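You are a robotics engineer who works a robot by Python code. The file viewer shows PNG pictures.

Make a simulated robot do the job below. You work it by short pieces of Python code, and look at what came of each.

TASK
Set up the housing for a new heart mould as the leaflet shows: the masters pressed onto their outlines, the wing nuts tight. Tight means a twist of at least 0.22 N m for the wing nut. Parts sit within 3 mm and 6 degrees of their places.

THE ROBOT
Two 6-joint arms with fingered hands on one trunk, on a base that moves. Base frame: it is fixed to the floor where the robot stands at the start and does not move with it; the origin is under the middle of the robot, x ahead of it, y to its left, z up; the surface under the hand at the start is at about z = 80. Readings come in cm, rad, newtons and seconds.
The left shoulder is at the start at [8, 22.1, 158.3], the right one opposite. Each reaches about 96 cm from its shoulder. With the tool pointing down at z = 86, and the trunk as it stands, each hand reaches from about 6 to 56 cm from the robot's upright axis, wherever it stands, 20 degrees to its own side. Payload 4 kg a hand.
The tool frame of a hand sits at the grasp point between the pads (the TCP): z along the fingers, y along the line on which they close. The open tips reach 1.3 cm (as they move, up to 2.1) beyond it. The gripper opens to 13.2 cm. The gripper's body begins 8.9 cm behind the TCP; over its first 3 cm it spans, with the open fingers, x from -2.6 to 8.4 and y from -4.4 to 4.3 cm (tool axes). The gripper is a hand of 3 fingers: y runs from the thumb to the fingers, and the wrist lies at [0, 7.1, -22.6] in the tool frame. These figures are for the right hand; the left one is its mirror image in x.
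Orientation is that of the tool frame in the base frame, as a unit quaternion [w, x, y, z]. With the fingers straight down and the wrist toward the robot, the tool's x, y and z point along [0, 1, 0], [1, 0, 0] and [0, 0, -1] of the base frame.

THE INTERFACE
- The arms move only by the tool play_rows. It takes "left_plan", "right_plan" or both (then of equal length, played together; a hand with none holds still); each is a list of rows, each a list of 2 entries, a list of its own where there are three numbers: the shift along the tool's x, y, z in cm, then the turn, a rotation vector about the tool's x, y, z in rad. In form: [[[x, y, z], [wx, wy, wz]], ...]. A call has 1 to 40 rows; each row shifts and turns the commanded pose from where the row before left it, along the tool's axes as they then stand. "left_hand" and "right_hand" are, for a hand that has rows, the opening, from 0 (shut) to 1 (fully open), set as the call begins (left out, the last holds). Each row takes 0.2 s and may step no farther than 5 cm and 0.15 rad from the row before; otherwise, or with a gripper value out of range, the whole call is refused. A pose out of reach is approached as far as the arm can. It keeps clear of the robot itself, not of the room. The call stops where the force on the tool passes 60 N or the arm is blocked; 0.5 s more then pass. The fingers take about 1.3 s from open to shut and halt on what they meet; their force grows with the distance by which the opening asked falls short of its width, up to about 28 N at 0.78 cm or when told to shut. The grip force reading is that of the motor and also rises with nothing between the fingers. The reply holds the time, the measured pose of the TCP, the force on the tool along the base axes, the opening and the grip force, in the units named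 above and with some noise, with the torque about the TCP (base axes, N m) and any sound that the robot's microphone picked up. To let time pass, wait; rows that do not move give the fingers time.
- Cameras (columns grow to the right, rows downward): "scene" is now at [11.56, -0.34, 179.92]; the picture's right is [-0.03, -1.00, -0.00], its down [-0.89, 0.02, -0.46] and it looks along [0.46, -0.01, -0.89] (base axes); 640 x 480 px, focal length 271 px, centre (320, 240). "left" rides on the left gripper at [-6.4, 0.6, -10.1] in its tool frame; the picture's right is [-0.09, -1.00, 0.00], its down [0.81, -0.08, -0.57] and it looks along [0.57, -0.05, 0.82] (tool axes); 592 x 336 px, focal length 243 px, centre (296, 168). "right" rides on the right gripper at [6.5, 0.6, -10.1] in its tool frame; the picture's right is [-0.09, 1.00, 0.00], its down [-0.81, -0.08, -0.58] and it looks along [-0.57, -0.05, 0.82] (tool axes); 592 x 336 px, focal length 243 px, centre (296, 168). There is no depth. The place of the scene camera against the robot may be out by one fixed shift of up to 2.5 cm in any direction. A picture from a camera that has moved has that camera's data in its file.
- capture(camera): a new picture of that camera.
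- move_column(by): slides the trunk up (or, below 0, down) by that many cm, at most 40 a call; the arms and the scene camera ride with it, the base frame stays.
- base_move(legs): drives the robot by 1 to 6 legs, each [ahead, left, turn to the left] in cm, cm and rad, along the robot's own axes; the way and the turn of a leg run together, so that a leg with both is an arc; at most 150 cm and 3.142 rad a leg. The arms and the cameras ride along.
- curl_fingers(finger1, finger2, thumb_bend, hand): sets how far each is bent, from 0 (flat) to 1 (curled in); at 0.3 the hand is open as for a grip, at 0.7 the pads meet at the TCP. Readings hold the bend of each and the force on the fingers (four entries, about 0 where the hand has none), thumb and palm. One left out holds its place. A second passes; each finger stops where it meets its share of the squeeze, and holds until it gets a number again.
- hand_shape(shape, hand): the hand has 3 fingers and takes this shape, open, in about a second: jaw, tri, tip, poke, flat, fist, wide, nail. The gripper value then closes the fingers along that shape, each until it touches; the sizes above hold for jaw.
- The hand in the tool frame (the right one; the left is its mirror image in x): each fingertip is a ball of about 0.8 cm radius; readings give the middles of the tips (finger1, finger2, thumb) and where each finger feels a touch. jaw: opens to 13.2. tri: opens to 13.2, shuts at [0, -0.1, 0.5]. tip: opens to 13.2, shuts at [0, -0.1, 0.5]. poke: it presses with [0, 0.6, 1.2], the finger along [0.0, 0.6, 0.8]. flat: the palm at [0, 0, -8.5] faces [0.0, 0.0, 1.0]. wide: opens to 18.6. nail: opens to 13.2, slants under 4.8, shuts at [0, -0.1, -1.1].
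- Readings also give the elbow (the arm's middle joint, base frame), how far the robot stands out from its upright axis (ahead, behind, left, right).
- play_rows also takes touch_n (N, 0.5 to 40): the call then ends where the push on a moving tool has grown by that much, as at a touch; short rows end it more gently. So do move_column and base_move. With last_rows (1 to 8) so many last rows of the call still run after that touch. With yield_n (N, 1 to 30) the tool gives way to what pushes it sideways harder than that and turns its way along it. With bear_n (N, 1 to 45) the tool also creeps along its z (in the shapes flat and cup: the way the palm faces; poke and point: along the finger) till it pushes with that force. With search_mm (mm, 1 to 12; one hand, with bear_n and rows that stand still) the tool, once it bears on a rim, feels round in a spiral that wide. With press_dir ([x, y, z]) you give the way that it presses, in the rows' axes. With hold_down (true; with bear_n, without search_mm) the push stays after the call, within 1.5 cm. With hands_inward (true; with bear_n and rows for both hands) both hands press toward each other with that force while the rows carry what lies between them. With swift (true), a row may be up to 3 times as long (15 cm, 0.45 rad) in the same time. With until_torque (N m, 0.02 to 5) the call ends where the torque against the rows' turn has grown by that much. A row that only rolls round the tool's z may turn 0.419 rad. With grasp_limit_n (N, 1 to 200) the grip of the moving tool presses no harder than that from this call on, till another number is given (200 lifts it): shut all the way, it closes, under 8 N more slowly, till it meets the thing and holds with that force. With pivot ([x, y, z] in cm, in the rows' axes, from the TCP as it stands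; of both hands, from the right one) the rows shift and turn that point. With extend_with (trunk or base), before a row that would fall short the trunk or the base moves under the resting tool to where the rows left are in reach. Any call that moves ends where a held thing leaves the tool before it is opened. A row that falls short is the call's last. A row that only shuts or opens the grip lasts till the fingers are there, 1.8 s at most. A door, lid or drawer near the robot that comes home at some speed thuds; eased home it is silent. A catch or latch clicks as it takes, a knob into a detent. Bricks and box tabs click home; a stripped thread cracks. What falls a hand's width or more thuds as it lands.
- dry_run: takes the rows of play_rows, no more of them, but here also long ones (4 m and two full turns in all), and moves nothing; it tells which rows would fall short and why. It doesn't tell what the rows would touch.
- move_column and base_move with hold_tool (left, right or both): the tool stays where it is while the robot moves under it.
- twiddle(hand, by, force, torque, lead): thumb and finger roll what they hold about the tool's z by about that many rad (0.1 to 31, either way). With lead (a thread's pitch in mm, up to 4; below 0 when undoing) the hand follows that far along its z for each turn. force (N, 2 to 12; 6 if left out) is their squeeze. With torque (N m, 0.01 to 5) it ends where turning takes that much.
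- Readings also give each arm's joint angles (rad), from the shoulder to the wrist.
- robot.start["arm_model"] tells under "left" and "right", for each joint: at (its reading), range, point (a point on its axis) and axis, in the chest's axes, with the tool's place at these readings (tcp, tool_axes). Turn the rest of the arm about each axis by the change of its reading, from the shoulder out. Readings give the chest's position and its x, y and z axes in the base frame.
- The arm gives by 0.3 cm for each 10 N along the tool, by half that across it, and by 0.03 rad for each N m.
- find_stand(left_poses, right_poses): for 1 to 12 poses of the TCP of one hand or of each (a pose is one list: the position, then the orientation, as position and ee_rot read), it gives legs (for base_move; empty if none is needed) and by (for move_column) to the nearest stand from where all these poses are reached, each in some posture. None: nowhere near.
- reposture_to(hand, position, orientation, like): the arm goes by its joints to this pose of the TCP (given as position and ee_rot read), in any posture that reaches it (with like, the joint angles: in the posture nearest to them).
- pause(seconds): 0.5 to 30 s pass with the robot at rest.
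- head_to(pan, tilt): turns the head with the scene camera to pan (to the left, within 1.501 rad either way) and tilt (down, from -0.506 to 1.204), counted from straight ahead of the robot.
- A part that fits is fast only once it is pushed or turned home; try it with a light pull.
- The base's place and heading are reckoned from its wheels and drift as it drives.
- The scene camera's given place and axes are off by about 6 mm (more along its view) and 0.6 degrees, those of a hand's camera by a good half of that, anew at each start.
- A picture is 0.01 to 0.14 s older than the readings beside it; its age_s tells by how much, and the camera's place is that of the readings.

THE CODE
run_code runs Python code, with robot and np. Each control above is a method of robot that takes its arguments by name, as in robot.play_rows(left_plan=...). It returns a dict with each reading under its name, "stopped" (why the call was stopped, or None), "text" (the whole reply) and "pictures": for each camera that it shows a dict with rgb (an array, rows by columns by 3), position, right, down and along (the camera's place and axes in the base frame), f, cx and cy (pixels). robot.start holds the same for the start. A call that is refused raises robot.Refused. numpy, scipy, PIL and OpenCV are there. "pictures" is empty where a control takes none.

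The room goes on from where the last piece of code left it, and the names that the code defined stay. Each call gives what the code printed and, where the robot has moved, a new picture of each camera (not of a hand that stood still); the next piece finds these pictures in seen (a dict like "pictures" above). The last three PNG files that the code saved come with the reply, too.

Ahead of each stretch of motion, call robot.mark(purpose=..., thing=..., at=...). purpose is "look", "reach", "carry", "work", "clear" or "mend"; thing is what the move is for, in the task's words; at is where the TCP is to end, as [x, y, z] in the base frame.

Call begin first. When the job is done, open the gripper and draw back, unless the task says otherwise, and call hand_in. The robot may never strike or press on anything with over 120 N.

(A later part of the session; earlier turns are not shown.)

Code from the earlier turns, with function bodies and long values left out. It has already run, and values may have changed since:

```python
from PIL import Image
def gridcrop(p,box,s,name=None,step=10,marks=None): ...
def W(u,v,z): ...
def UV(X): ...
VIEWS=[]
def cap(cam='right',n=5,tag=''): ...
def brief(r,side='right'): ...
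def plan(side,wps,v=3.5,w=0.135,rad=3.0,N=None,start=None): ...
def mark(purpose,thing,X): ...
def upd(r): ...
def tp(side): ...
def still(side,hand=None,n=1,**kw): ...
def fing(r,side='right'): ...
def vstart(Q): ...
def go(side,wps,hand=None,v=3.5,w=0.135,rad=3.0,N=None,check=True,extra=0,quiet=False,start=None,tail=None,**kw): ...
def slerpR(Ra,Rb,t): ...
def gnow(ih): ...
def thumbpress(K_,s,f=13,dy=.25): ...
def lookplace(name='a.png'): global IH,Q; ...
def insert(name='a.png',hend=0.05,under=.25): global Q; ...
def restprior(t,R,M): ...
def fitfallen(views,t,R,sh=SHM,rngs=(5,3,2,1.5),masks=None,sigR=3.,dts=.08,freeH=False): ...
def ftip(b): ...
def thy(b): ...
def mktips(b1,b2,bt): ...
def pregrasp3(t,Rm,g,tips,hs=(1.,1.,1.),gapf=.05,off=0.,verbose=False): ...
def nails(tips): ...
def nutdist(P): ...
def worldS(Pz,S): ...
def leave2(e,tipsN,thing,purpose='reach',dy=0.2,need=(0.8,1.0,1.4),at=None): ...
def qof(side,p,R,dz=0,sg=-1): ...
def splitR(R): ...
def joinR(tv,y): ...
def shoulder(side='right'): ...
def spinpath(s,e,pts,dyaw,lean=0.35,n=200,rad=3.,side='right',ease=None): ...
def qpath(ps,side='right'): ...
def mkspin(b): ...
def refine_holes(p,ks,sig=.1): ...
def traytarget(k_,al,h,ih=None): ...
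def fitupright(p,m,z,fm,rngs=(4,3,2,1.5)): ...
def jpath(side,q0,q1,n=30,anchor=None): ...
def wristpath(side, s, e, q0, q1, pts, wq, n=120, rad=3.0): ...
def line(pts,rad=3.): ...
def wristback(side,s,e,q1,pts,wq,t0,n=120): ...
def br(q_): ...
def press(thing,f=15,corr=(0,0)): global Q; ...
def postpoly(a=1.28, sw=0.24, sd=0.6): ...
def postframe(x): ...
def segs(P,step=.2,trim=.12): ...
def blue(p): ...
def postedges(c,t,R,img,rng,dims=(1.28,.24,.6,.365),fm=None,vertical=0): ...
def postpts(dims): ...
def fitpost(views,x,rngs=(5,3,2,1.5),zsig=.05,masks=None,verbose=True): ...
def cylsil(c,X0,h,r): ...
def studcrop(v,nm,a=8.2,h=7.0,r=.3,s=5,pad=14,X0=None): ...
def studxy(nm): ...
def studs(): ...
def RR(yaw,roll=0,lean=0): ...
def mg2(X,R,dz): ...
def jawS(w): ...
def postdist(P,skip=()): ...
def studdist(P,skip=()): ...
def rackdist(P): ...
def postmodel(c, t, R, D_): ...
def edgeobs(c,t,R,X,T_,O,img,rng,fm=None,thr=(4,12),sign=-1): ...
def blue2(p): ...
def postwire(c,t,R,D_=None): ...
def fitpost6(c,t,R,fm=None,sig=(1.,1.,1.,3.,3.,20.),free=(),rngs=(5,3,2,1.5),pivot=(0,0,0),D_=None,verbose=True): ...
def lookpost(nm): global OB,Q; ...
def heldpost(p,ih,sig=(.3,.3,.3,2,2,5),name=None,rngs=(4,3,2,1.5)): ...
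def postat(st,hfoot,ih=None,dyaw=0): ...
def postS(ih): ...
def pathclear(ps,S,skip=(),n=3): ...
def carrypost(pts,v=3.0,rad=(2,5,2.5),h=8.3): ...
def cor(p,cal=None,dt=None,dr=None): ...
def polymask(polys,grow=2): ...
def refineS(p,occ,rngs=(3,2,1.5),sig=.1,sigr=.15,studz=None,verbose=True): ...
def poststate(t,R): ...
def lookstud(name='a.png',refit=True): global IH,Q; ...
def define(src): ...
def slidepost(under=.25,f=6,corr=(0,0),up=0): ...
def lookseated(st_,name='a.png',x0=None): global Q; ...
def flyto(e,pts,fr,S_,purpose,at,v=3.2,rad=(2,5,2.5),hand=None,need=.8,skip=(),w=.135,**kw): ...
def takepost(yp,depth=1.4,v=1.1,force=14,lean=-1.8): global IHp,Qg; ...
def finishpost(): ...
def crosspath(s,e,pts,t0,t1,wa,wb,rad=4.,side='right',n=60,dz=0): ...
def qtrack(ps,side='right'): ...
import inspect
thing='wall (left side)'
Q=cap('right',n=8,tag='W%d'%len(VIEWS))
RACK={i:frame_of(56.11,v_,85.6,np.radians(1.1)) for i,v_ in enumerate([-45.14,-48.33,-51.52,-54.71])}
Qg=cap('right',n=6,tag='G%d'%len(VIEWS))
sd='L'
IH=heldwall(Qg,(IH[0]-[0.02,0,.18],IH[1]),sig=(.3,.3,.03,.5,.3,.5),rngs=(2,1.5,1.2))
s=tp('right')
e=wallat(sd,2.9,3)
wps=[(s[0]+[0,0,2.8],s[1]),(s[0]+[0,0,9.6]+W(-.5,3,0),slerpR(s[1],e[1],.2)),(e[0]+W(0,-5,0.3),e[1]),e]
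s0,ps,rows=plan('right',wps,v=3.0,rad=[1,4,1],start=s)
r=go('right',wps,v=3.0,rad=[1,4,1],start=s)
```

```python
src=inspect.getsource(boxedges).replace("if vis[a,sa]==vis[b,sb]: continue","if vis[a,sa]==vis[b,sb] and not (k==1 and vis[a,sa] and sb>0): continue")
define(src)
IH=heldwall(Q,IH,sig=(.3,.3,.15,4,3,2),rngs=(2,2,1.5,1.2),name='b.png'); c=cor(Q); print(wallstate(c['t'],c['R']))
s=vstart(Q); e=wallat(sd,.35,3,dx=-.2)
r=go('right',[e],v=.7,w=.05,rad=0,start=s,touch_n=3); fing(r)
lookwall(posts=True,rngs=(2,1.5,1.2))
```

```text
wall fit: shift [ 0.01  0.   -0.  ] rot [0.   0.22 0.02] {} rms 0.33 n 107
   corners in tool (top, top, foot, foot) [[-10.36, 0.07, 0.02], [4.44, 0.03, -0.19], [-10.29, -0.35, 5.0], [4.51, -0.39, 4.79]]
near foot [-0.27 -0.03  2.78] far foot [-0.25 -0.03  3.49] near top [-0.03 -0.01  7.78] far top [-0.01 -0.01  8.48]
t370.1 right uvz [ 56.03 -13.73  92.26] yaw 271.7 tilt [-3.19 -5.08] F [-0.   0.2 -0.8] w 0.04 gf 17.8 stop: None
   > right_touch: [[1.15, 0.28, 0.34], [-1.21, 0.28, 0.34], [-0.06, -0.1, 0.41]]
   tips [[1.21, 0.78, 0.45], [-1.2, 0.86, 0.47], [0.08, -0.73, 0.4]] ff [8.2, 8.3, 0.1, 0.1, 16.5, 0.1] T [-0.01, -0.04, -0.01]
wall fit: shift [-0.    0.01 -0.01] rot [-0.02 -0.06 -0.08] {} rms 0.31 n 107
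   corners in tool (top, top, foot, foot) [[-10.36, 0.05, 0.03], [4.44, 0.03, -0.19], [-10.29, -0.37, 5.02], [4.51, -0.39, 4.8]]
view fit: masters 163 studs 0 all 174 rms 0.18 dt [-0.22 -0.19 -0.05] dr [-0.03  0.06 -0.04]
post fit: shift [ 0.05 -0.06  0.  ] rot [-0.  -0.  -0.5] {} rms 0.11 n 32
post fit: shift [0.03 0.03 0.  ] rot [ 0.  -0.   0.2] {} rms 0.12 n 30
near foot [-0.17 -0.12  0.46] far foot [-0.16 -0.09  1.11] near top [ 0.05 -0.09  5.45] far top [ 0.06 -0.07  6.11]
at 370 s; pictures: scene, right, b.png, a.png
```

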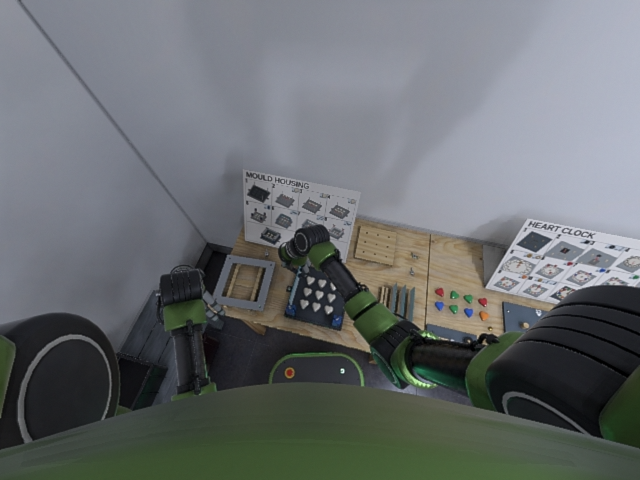

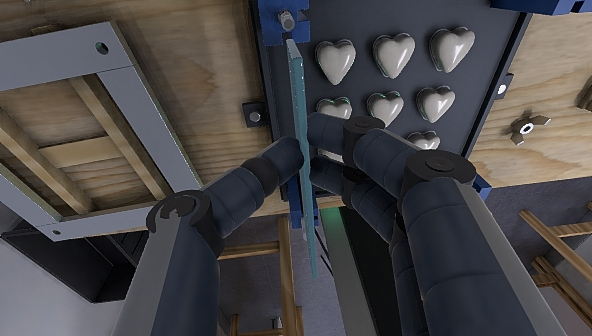

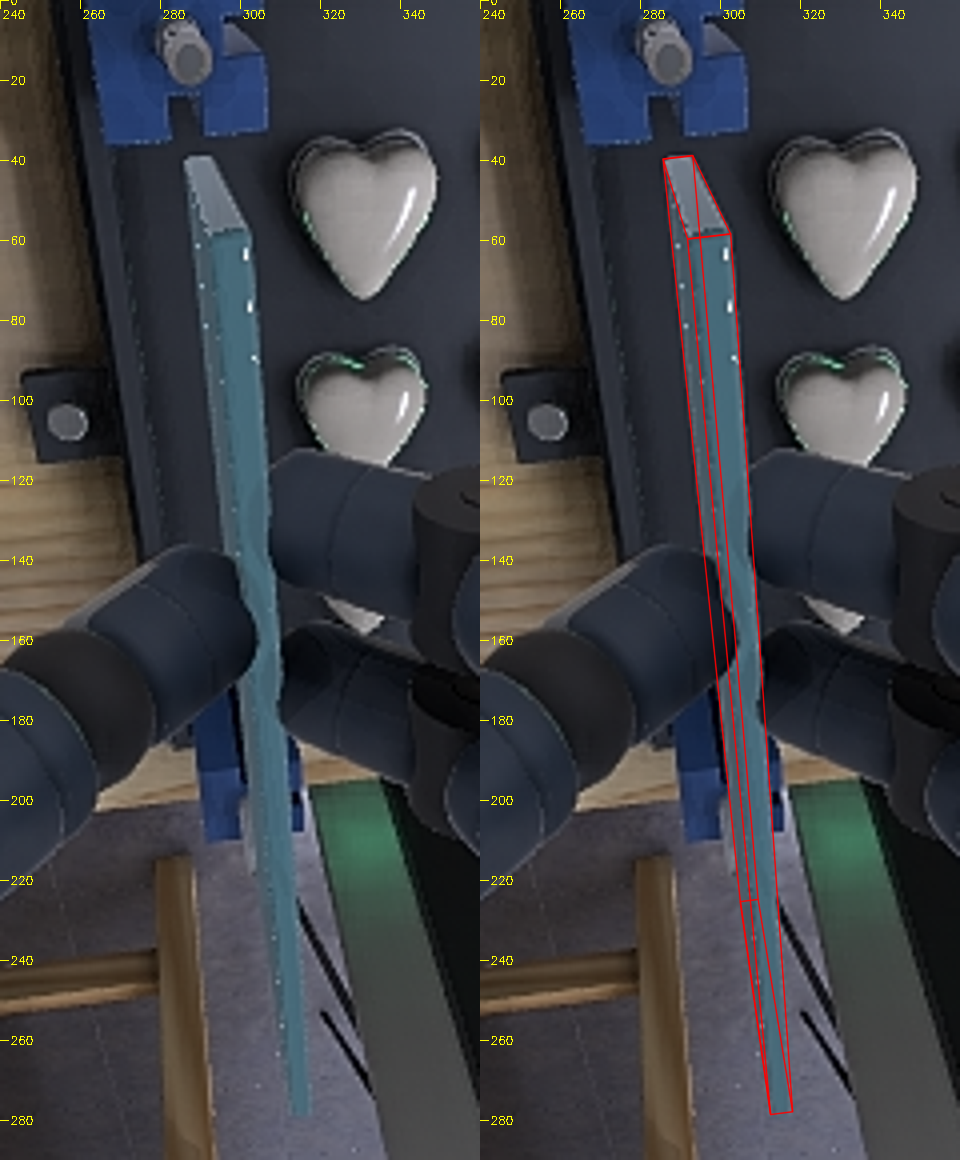

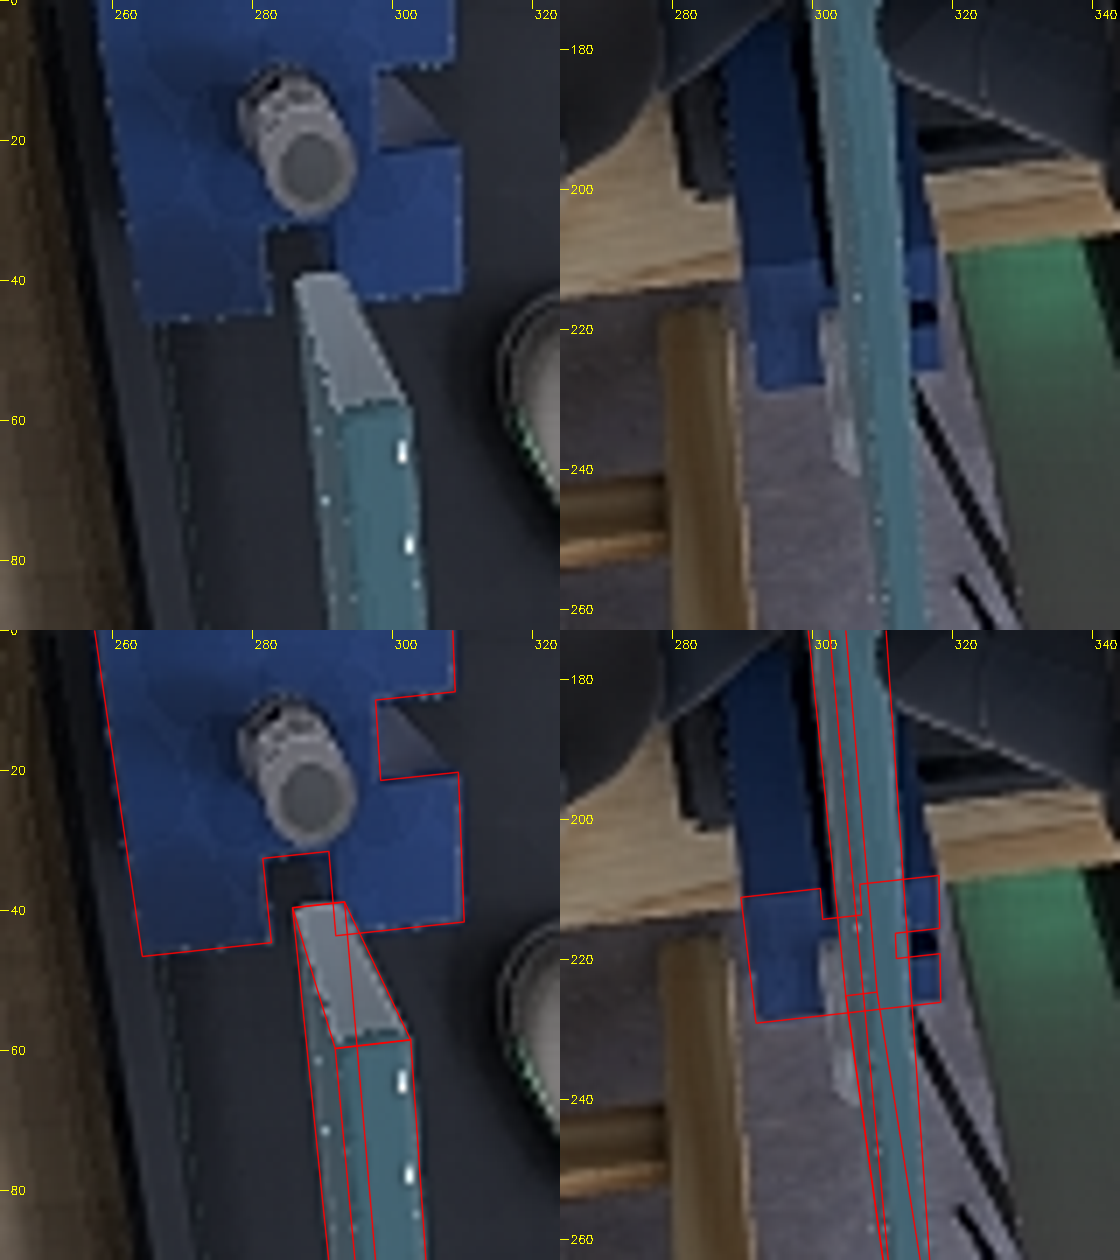

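```python
define('''
def wallmove(h,tilt,dx=0,dyn=0,dyf=0,v=.4,f=2.5,look=True,**kw):
    s=vstart(Q); e=wallat(sd,h,tilt,dx=dx,dyn=dyn,dyf=dyf); r=go('right',[e],v=v,w=.03,rad=0,start=s,touch_n=f,check=False,**kw); fing(r)
    if look: lookwall(rngs=(3,2,1.5,1.2))
    return r
''')
r=wallmove(.15,2.6,dx=-.1)
```

```text
t370.9 right uvz [ 56.09 -13.71  92.08] yaw 271.6 tilt [-3.31 -4.68] F [ 0.1 -0.   0.2] w 0.04 gf 17.9 stop: None
   > right_touch: [[1.11, 0.31, 0.35], [-1.26, 0.31, 0.36], [0.01, -0.16, 0.38]]
   tips [[1.21, 0.78, 0.45], [-1.2, 0.86, 0.47], [0.08, -0.73, 0.4]] ff [8.2, 8.3, 0.1, 0.0, 16.5, 0.0] T [-0.02, 0.0, 0.02]
wall fit: shift [ 0.02 -0.   -0.08] rot [ 0.    0.47 -0.03] {} rms 0.34 n 105
   corners in tool (top, top, foot, foot) [[-10.33, 0.04, 0.02], [4.47, 0.02, -0.07], [-10.3, -0.37, 5.01], [4.5, -0.39, 4.91]]
view fit: masters 161 studs 0 all 171 rms 0.20 dt [-0.14 -0.06 -0.15] dr [0.05 0.04 0.01]
post fit: shift [-0.02 -0.03 -0.  ] rot [-0.   0.   0.5] {} rms 0.13 n 51
post fit: shift [-0.01 -0.02  0.  ] rot [0.  0.  0.1] {} rms 0.14 n 31
near foot [-0.05  0.05  0.06] far foot [-0.03  0.07  0.86] near top [0.22 0.03 5.06] far top [0.24 0.06 5.85]
at 371 s; pictures: scene, right, a.png
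```

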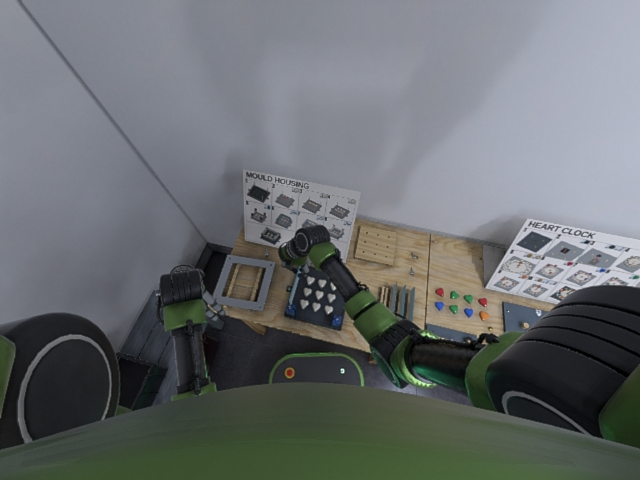

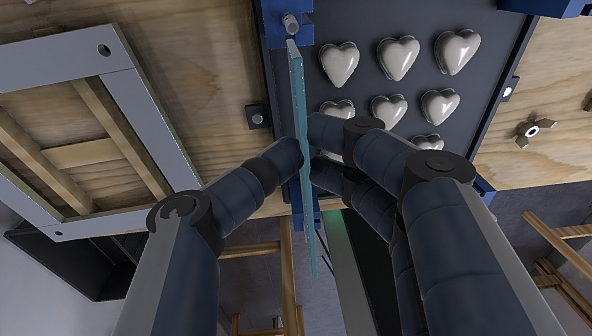

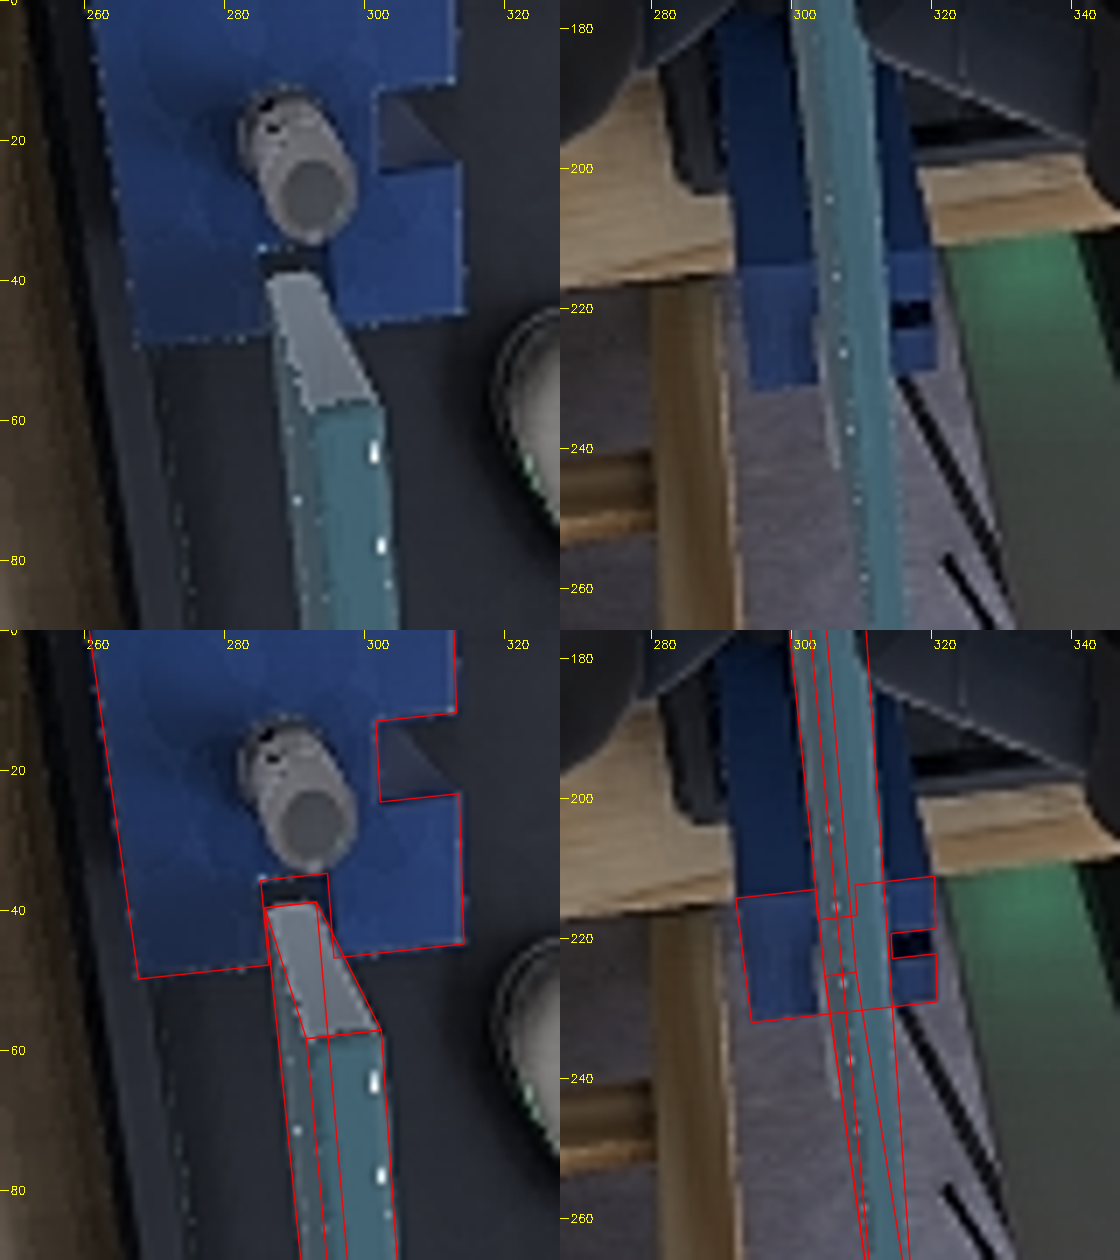

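```python
r=wallmove(-.55,3.0,dx=-.03,dyn=.01,dyf=.03,v=.25)
```

```text
t372.0 right uvz [ 56.1  -13.73  91.36] yaw 271.6 tilt [-3.47 -4.67] F [-0.1 -0.8 -0.6] w 0.04 gf 18.0 stop: None
   > right_touch: [[1.22, 0.27, 0.38], [-1.21, 0.35, 0.42], [-0.03, -0.11, 0.41]]
   tips [[1.21, 0.78, 0.45], [-1.2, 0.86, 0.47], [0.08, -0.73, 0.4]] ff [8.2, 8.4, 0.0, 0.0, 16.5, 0.0] T [0.0, -0.04, 0.01]
wall fit: shift [ 0.   -0.   -0.01] rot [ 0.    0.05 -0.01] {} rms 0.32 n 105
   corners in tool (top, top, foot, foot) [[-10.33, 0.04, 0.02], [4.47, 0.02, -0.06], [-10.31, -0.37, 5.0], [4.49, -0.39, 4.92]]
view fit: masters 98 studs 0 all 104 rms 0.18 dt [-0.17 -0.05 -0.07] dr [-0.01  0.03 -0.03]
post fit: shift [-0.01 -0.02  0.  ] rot [ 0.  -0.  -0.1] {} rms 0.11 n 56
post fit: shift [-0.02  0.01  0.01] rot [ 0.  -0.  -0.1] {} rms 0.17 n 31
near foot [-0.08  0.03 -0.61] far foot [-0.06  0.06  0.24] near top [0.21 0.02 4.39] far top [0.23 0.05 5.24]
at 372 s; pictures: scene, right, a.png
```

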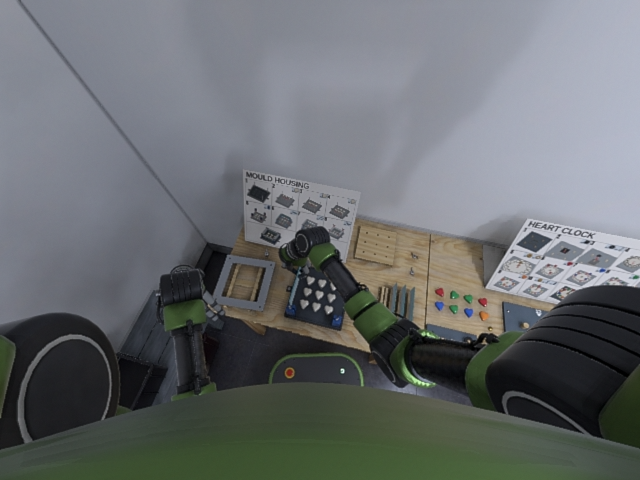

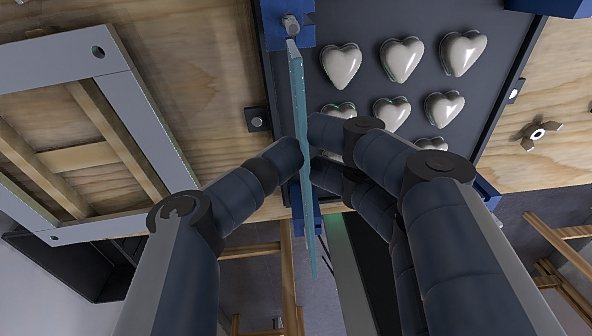

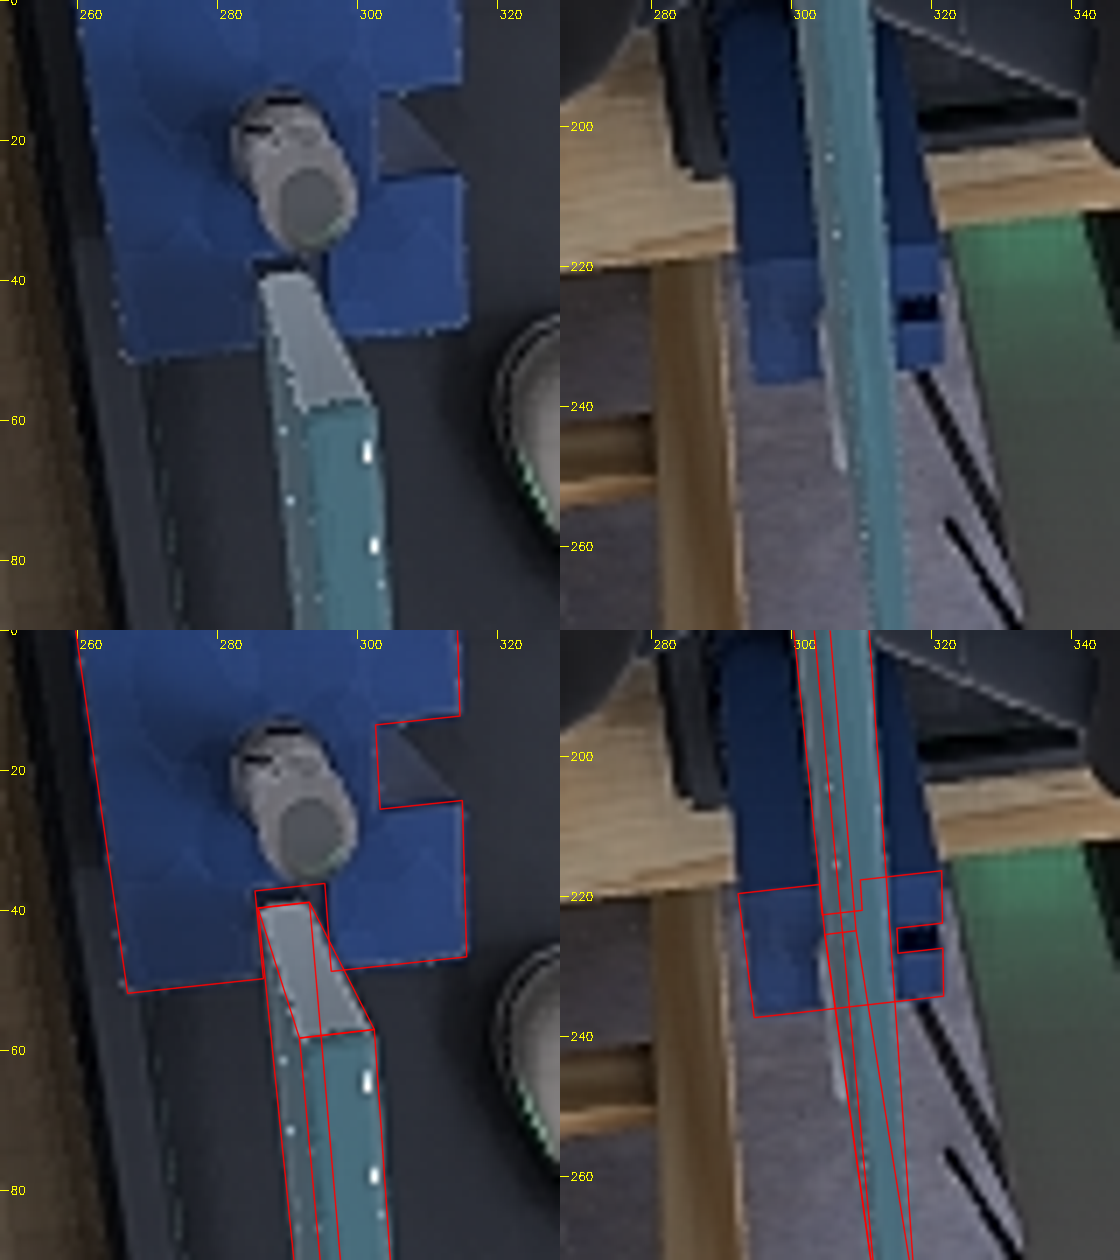

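```python
define('''
def wallpath(keys,f=2.5,look=True):
    s=vstart(Q); ps=[]; a=s
    for n_,h,tilt,dx,dyn,dyf in keys:
        b=wallat(sd,h,tilt,dx=dx,dyn=dyn,dyf=dyf); ps+=[(a[0]+(b[0]-a[0])*t_,slerpR(a[1],b[1],t_)) for t_ in np.arange(1,n_+1)/n_]; a=b
    r=upd(robot.play_rows(right_plan=torows(*s,ps),touch_n=f)); brief(r); fing(r)
    if look: lookwall(rngs=(4,2,1.5,1.2))
    return r
''')
r=wallpath([(2,-.62,3.1,.04,0,0),(3,-.75,1.2,.04,0,0)])
```

```text
t373.4 right uvz [ 56.05 -13.84  91.02] yaw 271.7 tilt [-1.33 -4.75] F [ 0.5  0.3 -0.3] w 0.04 gf 17.9 stop: None
   > right_touch: [[1.26, 0.26, 0.37], [-1.25, 0.33, 0.36], [0.03, -0.03, 0.39]]
   tips [[1.21, 0.78, 0.45], [-1.2, 0.86, 0.47], [0.08, -0.73, 0.4]] ff [8.3, 8.2, 0.0, 0.0, 16.7, 0.0] T [0.02, -0.02, 0.01]
wall fit: shift [-0.02 -0.   -0.08] rot [ 0.11  0.45 -0.08] {} rms 0.29 n 105
   corners in tool (top, top, foot, foot) [[-10.35, 0.03, 0.02], [4.45, 0.02, 0.05], [-10.36, -0.39, 5.0], [4.44, -0.4, 5.03]]
view fit: masters 108 studs 0 all 119 rms 0.18 dt [-0.17 -0.04 -0.05] dr [-0.04  0.02 -0.06]
post fit: shift [ 0.    0.02 -0.  ] rot [ 0.  -0.  -0.3] {} rms 0.14 n 55
post fit: shift [0.01 0.02 0.01] rot [ 0.  -0.   0.6] {} rms 0.17 n 31
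near foot [-0.01 -0.03 -0.86] far foot [-0.   -0.07 -0.44] near top [ 0.13 -0.04  4.14] far top [ 0.14 -0.08  4.56]
at 373 s; pictures: scene, a.png
```

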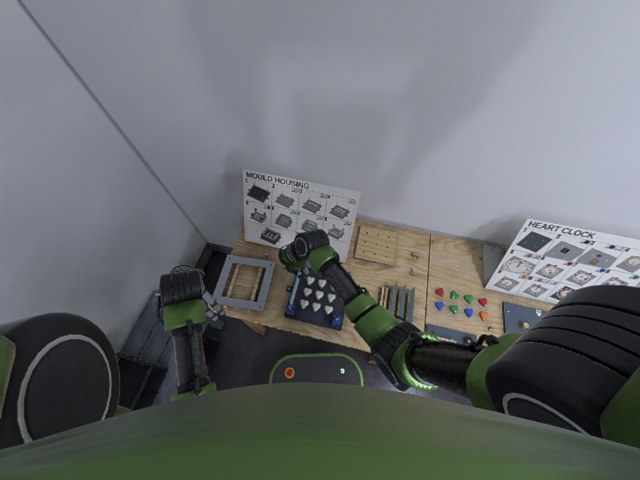

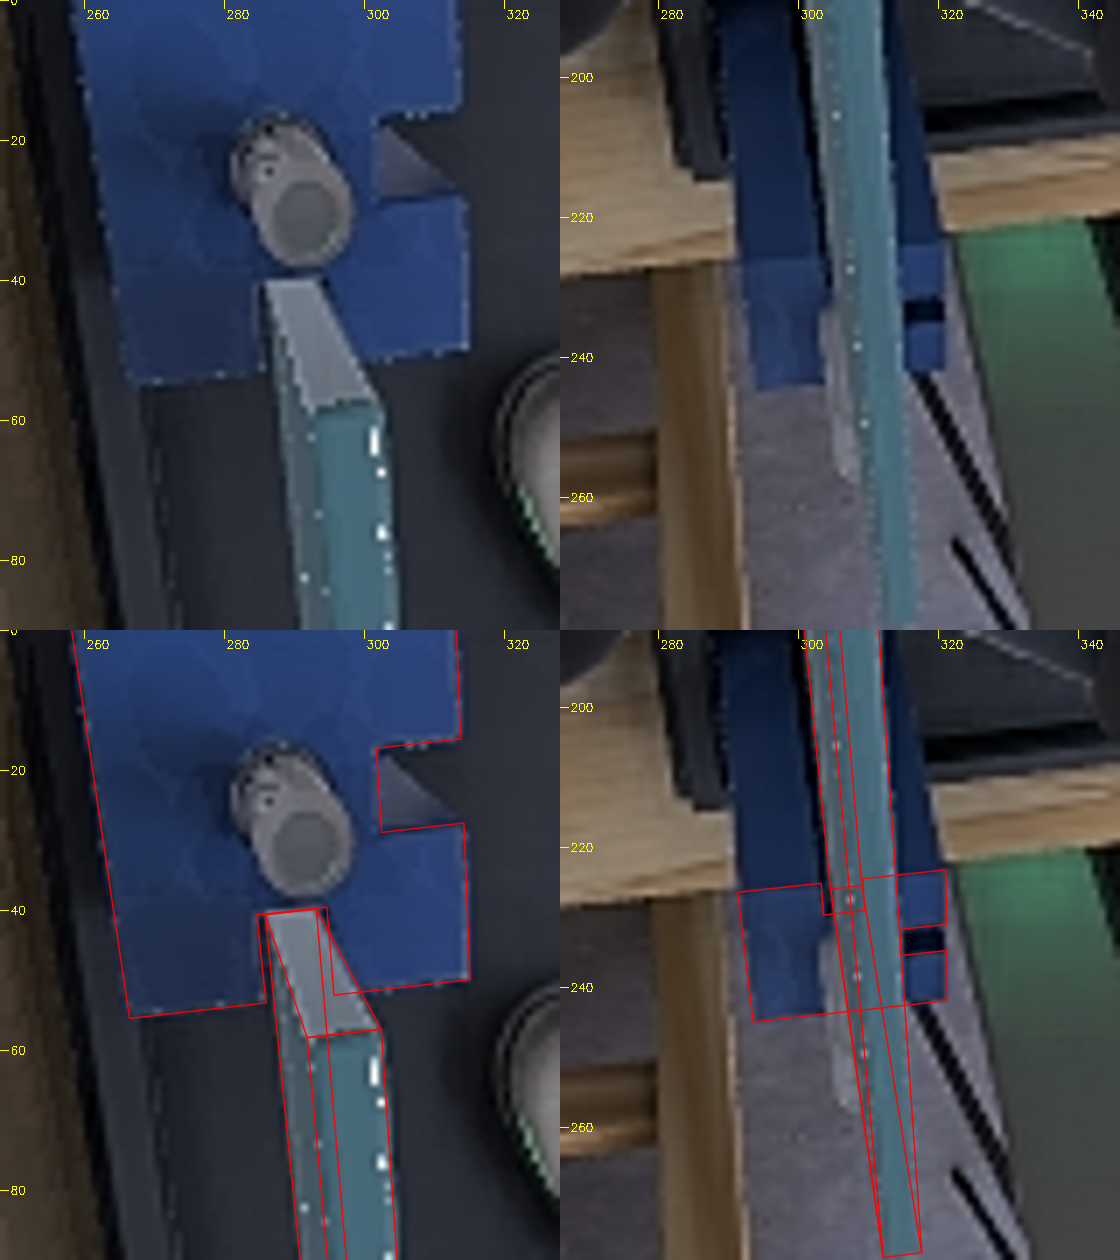

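```python
r=wallpath([(2,-1.7,.4,0,0,0),(6,-4.6,.3,0,0,0),(5,-5.3,.3,0,0,0)],f=4,look=False)
Q=cap('right',n=8,tag='W%d'%len(VIEWS)); Q['dt']=W(-.17,-.05,-.08); c=cor(Q); print(wallstate(c['t'],c['R']))
Image.fromarray(Q['rgb']).resize((1776,1008),Image.BICUBIC).save('a.png')
```

```text
t376.4 right uvz [ 56.07 -13.66  86.64] yaw 271.6 tilt [-0.05 -5.02] F [-0.5  0.1 -0.2] w 0.04 gf 17.7 stop: None
   > right_touch: [[1.15, 0.12, 0.43], [-1.05, 0.23, 0.33], [-0.03, -0.19, 0.39]]
   tips [[1.21, 0.78, 0.45], [-1.16, 0.75, 0.41], [0.02, -0.74, 0.39]] ff [8.5, 8.3, 0.0, 0.0, 16.7, 0.0] T [-0.02, -0.02, 0.0]
near foot [ 0.13  0.12 -5.18] far foot [ 0.13  0.08 -5.09] near top [ 0.16  0.13 -0.18] far top [ 0.16  0.09 -0.09]
at 376 s; pictures: scene, right, a.png
```

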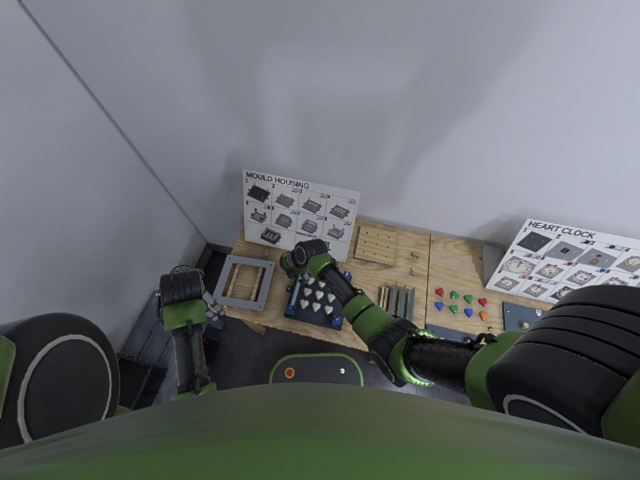

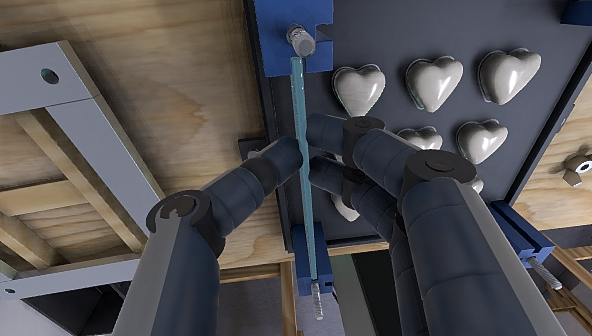

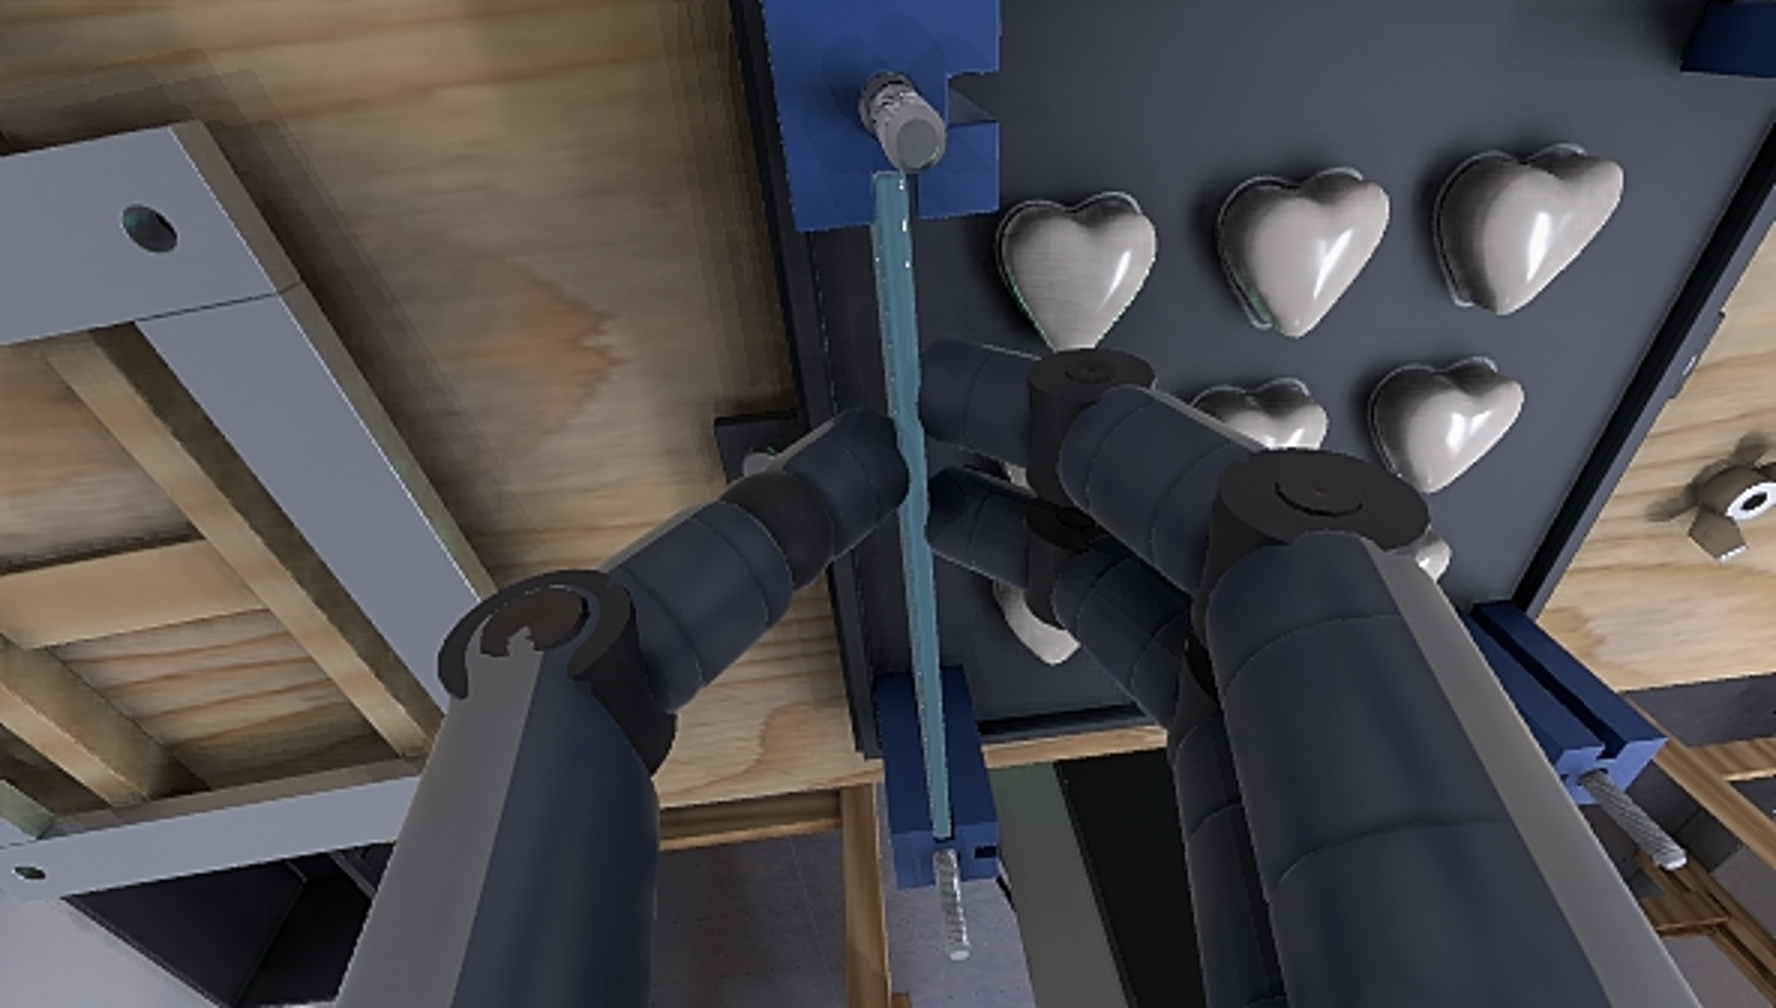

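```python
define('''
def releasewall():
    t,R=tp('right'); mark('clear',thing,t+[0,0,3]); r=still('right',hand=.075); fing(r); PLACED[sd]=wallframe(sd,-5)
    return cap('right',n=6,tag='W%d'%len(VIEWS))
def lookrack(i,name='a.png'):
    global Q
    Q=cap('right',n=8,tag='W%d'%len(VIEWS)); Q['dt']=W(-.13,-.03,-.1); c=cor(Q); t_=np.array(ST['r']['right_fingertips']); fm=fingermask(toolcam('right'),fingerpts(t_[:2,1],-t_[2,1],12),2)
    o=fitwall(c,*RACK[i],fm=fm,sig=(.5,.5,.03,.5,.05,2),pivot=(0,0,0)); print(UV(o[0]).round(2)); RACK[i]=o
    Image.fromarray(np.hstack([gridcrop(Q,(240,0,400,270),4,None,step=20),gridcrop(Q,(240,0,400,270),4,None,step=20,marks=wallwire(c,*o))])).save(name)
''')
Qr=releasewall()
Image.fromarray(np.hstack([gridcrop(Qr,(250,10,350,110),7,None,step=20),gridcrop(Qr,(265,220,365,320),7,None,step=20)])).save('b.png')
thing='wall (right side)'; t,R=tp('right')
e=(W(58.95,-48.33+.12,87.9),RR(271.1,0,-4))
r=flyto(e,[t+[0,0,3.0],W(56,-32,89.8),W(58.8,-46,89.2)],[0,.7,1],jawS(1.0),'reach',W(58.9,-48.33,85.5),rad=(1.2,4,1.5),need=.8)
lookrack(1)
```

```text
t377.6 right uvz [ 56.09 -13.68  86.59] yaw 271.6 tilt [-0.03 -5.  ] F [-0.1  0.5  0.5] w 0.87 gf 0.0 stop: None
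   > left_mean force: [0.07, 0.19, 0.1]
   > right_mean force: [0.02, -0.03, -0.03]
   tips [[1.19, 1.27, 0.45], [-1.19, 1.27, 0.49], [-0.06, -1.38, 0.4]] ff [0.1, 0.0, 0.1, 0.1, 0.1, 0.0] T [-0.03, -0.02, 0.02]
14 clear stud/post/leaf/rack [ 2.7  1.6 12.3  1. ] ends [ 2.7  1.5 12.1  1. ] margin 0.46
t381.3 right uvz [ 58.82 -48.19  87.95] yaw 271.1 tilt [ 0.39 -4.03] F [-0.7 -0.4 -0.1] w 0.96 gf 0.0 stop: None
wall fit: shift [-0.06 -0.09 -0.  ] rot [0.59 0.   0.11] {} rms 0.30 n 121
[ 56.05 -48.43  85.6 ]
at 381 s; pictures: scene, right, b.png, a.png
```

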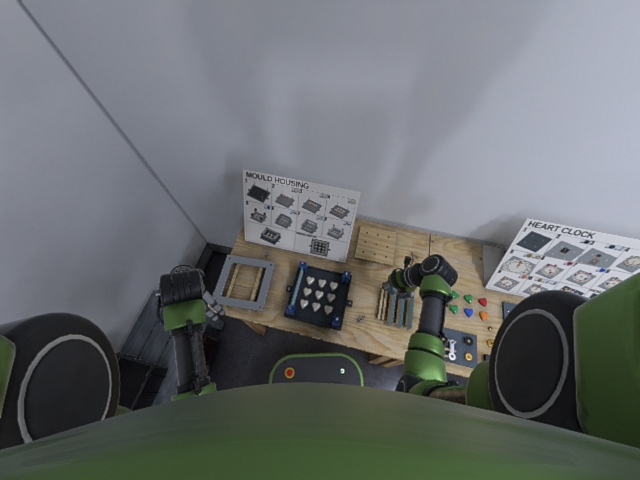

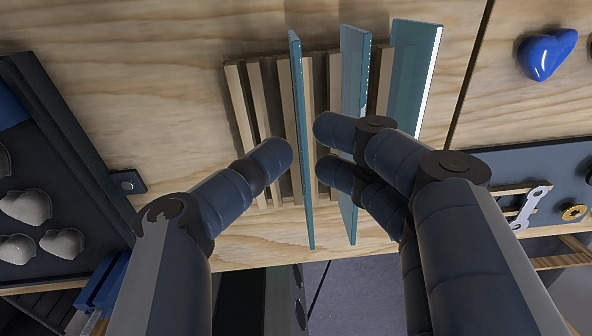

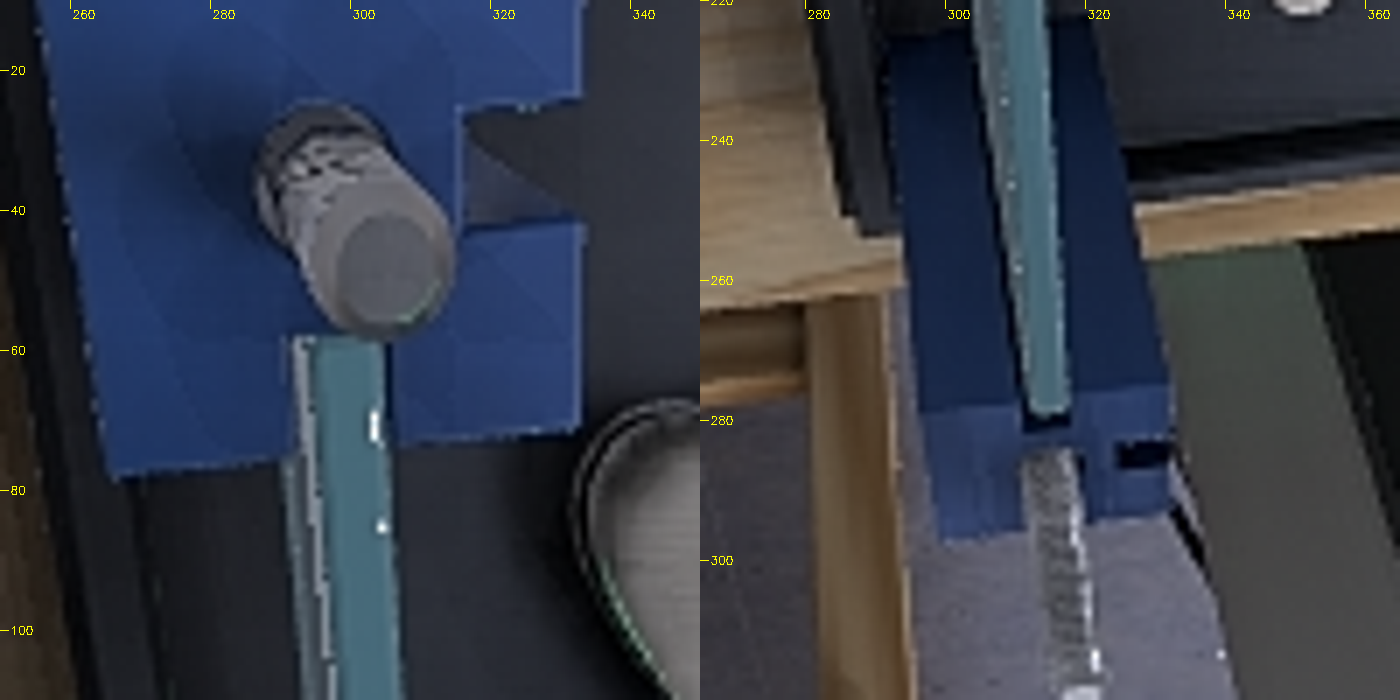

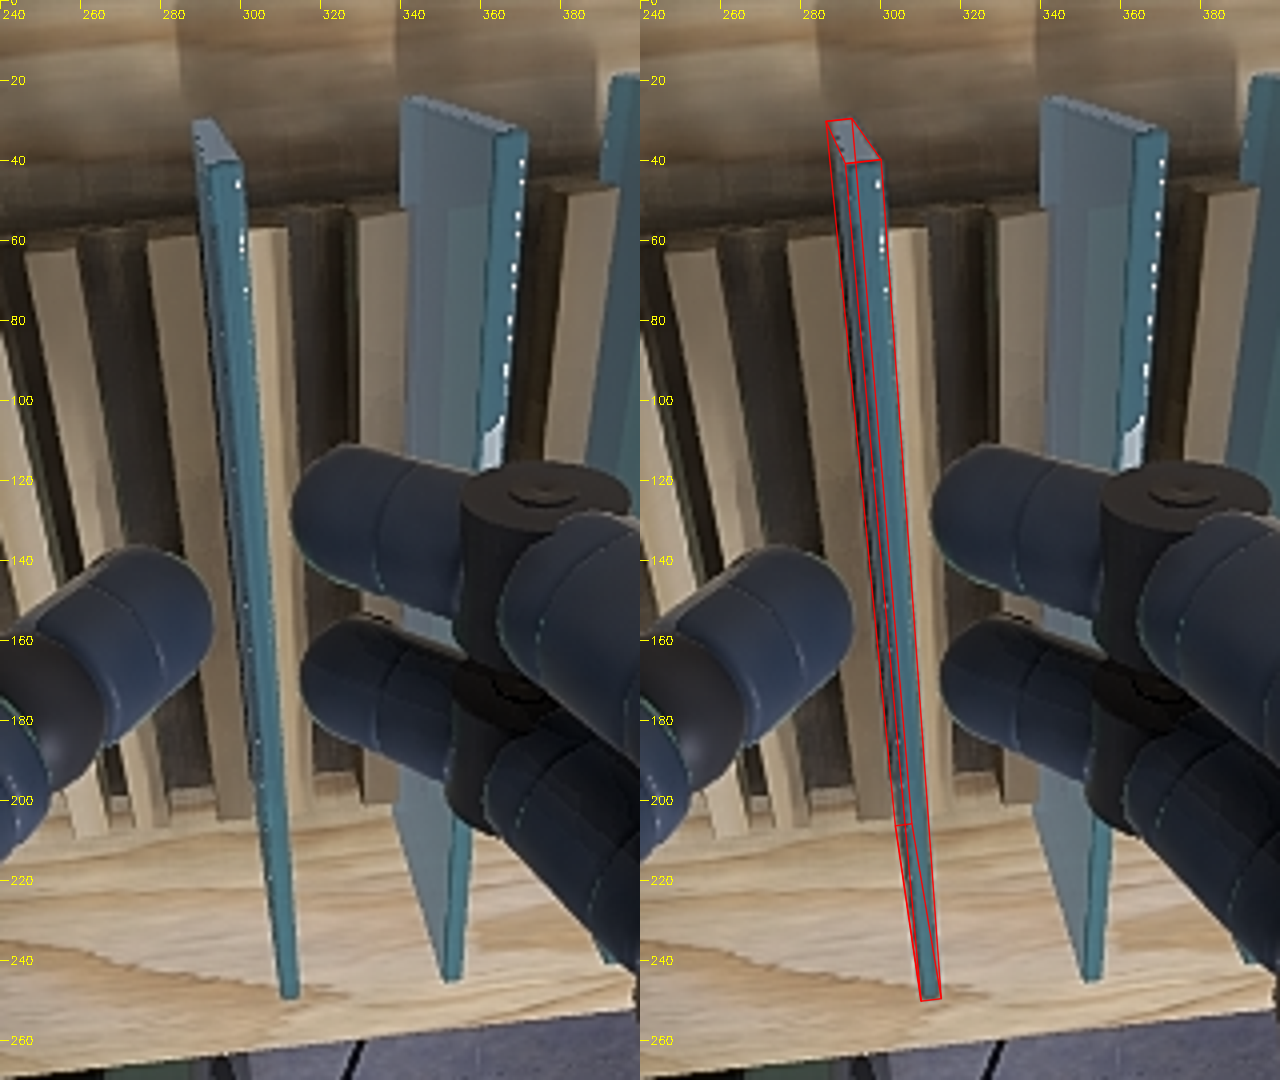

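```python
define('''
def takewall(OW,yaw,xo=2.85,off=.05,dz=-.08,force=18,w0=None,lean=-4):
    global IHp,Qg,PG,IH
    R=RR(yaw,0,lean); ax=RT(yaw); p=OW[0]+ax[:,0]*xo-ax[:,1]*(off+.03)+[0,0,dz]; s=vstart(Q); PG=(p,R)
    ps=[(p+[0,0,h],R) for h in np.linspace(s[0][2]-p[2]-.5,0,5)]; kw={} if w0 is None else dict(right_hand=w0)
    r=upd(robot.play_rows(right_plan=torows(*s,ps),touch_n=3,grasp_limit_n=force,**kw)); brief(r); fing(r)
    IHp=inhand(dict(t=p,R=R),OW); Qg=cap('right',n=6,tag='G%d'%len(VIEWS))
    IH=heldwall(Qg,IHp,sig=(.3,.3,.3,.5,.1,.5),name='a.png',yf=(1.25,1.35),rngs=(5,3,2,1.5)); return r
def shutwall():
    global IH,Qg
    r=still('right',hand=0.0); fing(r); Qg=cap('right',n=6,tag='G%d'%len(VIEWS)); IH=heldwall(Qg,IH,sig=(.2,.3,.1,1,.1,.5),name='a.png',rngs=(3,2,1.5)); return r
''')
r=takewall(RACK[1],271.1)
top=(IH[0][2]); print('top z in tool',top)
if r['stopped'] is None and top<.1 and max(r['right_finger forces'])<.6: r=shutwall()
```

```text
t382.8 right uvz [ 59.06 -48.16  85.57] yaw 271.2 tilt [-0.11 -4.16] F [ 0.1 -0.2 -0.5] w 0.96 gf 0.1 stop: None
   tips [[1.19, 1.27, 0.45], [-1.19, 1.27, 0.49], [0.03, -1.36, 0.38]] ff [0.1, 0.1, 0.0, 0.0, 0.1, 0.0] T [-0.01, 0.0, 0.03]
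wall fit: shift [-0.03  0.01 -0.01] rot [-0.32 -0.   -0.09] {} rms 0.35 n 121
   corners in tool (top, top, foot, foot) [[-10.28, 0.07, -0.07], [4.52, 0.06, -0.07], [-10.28, -0.31, 4.92], [4.52, -0.31, 4.92]]
top z in tool -0.06901338189243889
t383.8 right uvz [ 59.02 -48.17  85.57] yaw 271.2 tilt [-0.09 -4.17] F [-0.5  0.6  0.3] w 0.07 gf 18.7 stop: None
   > left_mean force: [0.03, -0.03, 0.23]
   > right_mean force: [0.08, -0.03, 0.3]
   > right_touch: [[1.18, 0.28, 0.46], [-1.25, 0.32, 0.38], [-0.01, -0.1, 0.39]]
   tips [[1.27, 0.84, 0.51], [-1.29, 0.84, 0.48], [-0.04, -0.7, 0.36]] ff [7.5, 7.2, 0.0, 0.1, 14.7, 0.0] T [0.04, -0.01, 0.01]
wall fit: shift [ 0.02  0.02 -0.  ] rot [ 0.51 -0.    0.32] {} rms 0.36 n 106
   corners in tool (top, top, foot, foot) [[-10.26, 0.1, -0.07], [4.54, 0.02, -0.07], [-10.26, -0.31, 4.92], [4.54, -0.4, 4.91]]
at 384 s; pictures: scene, right, a.png
```

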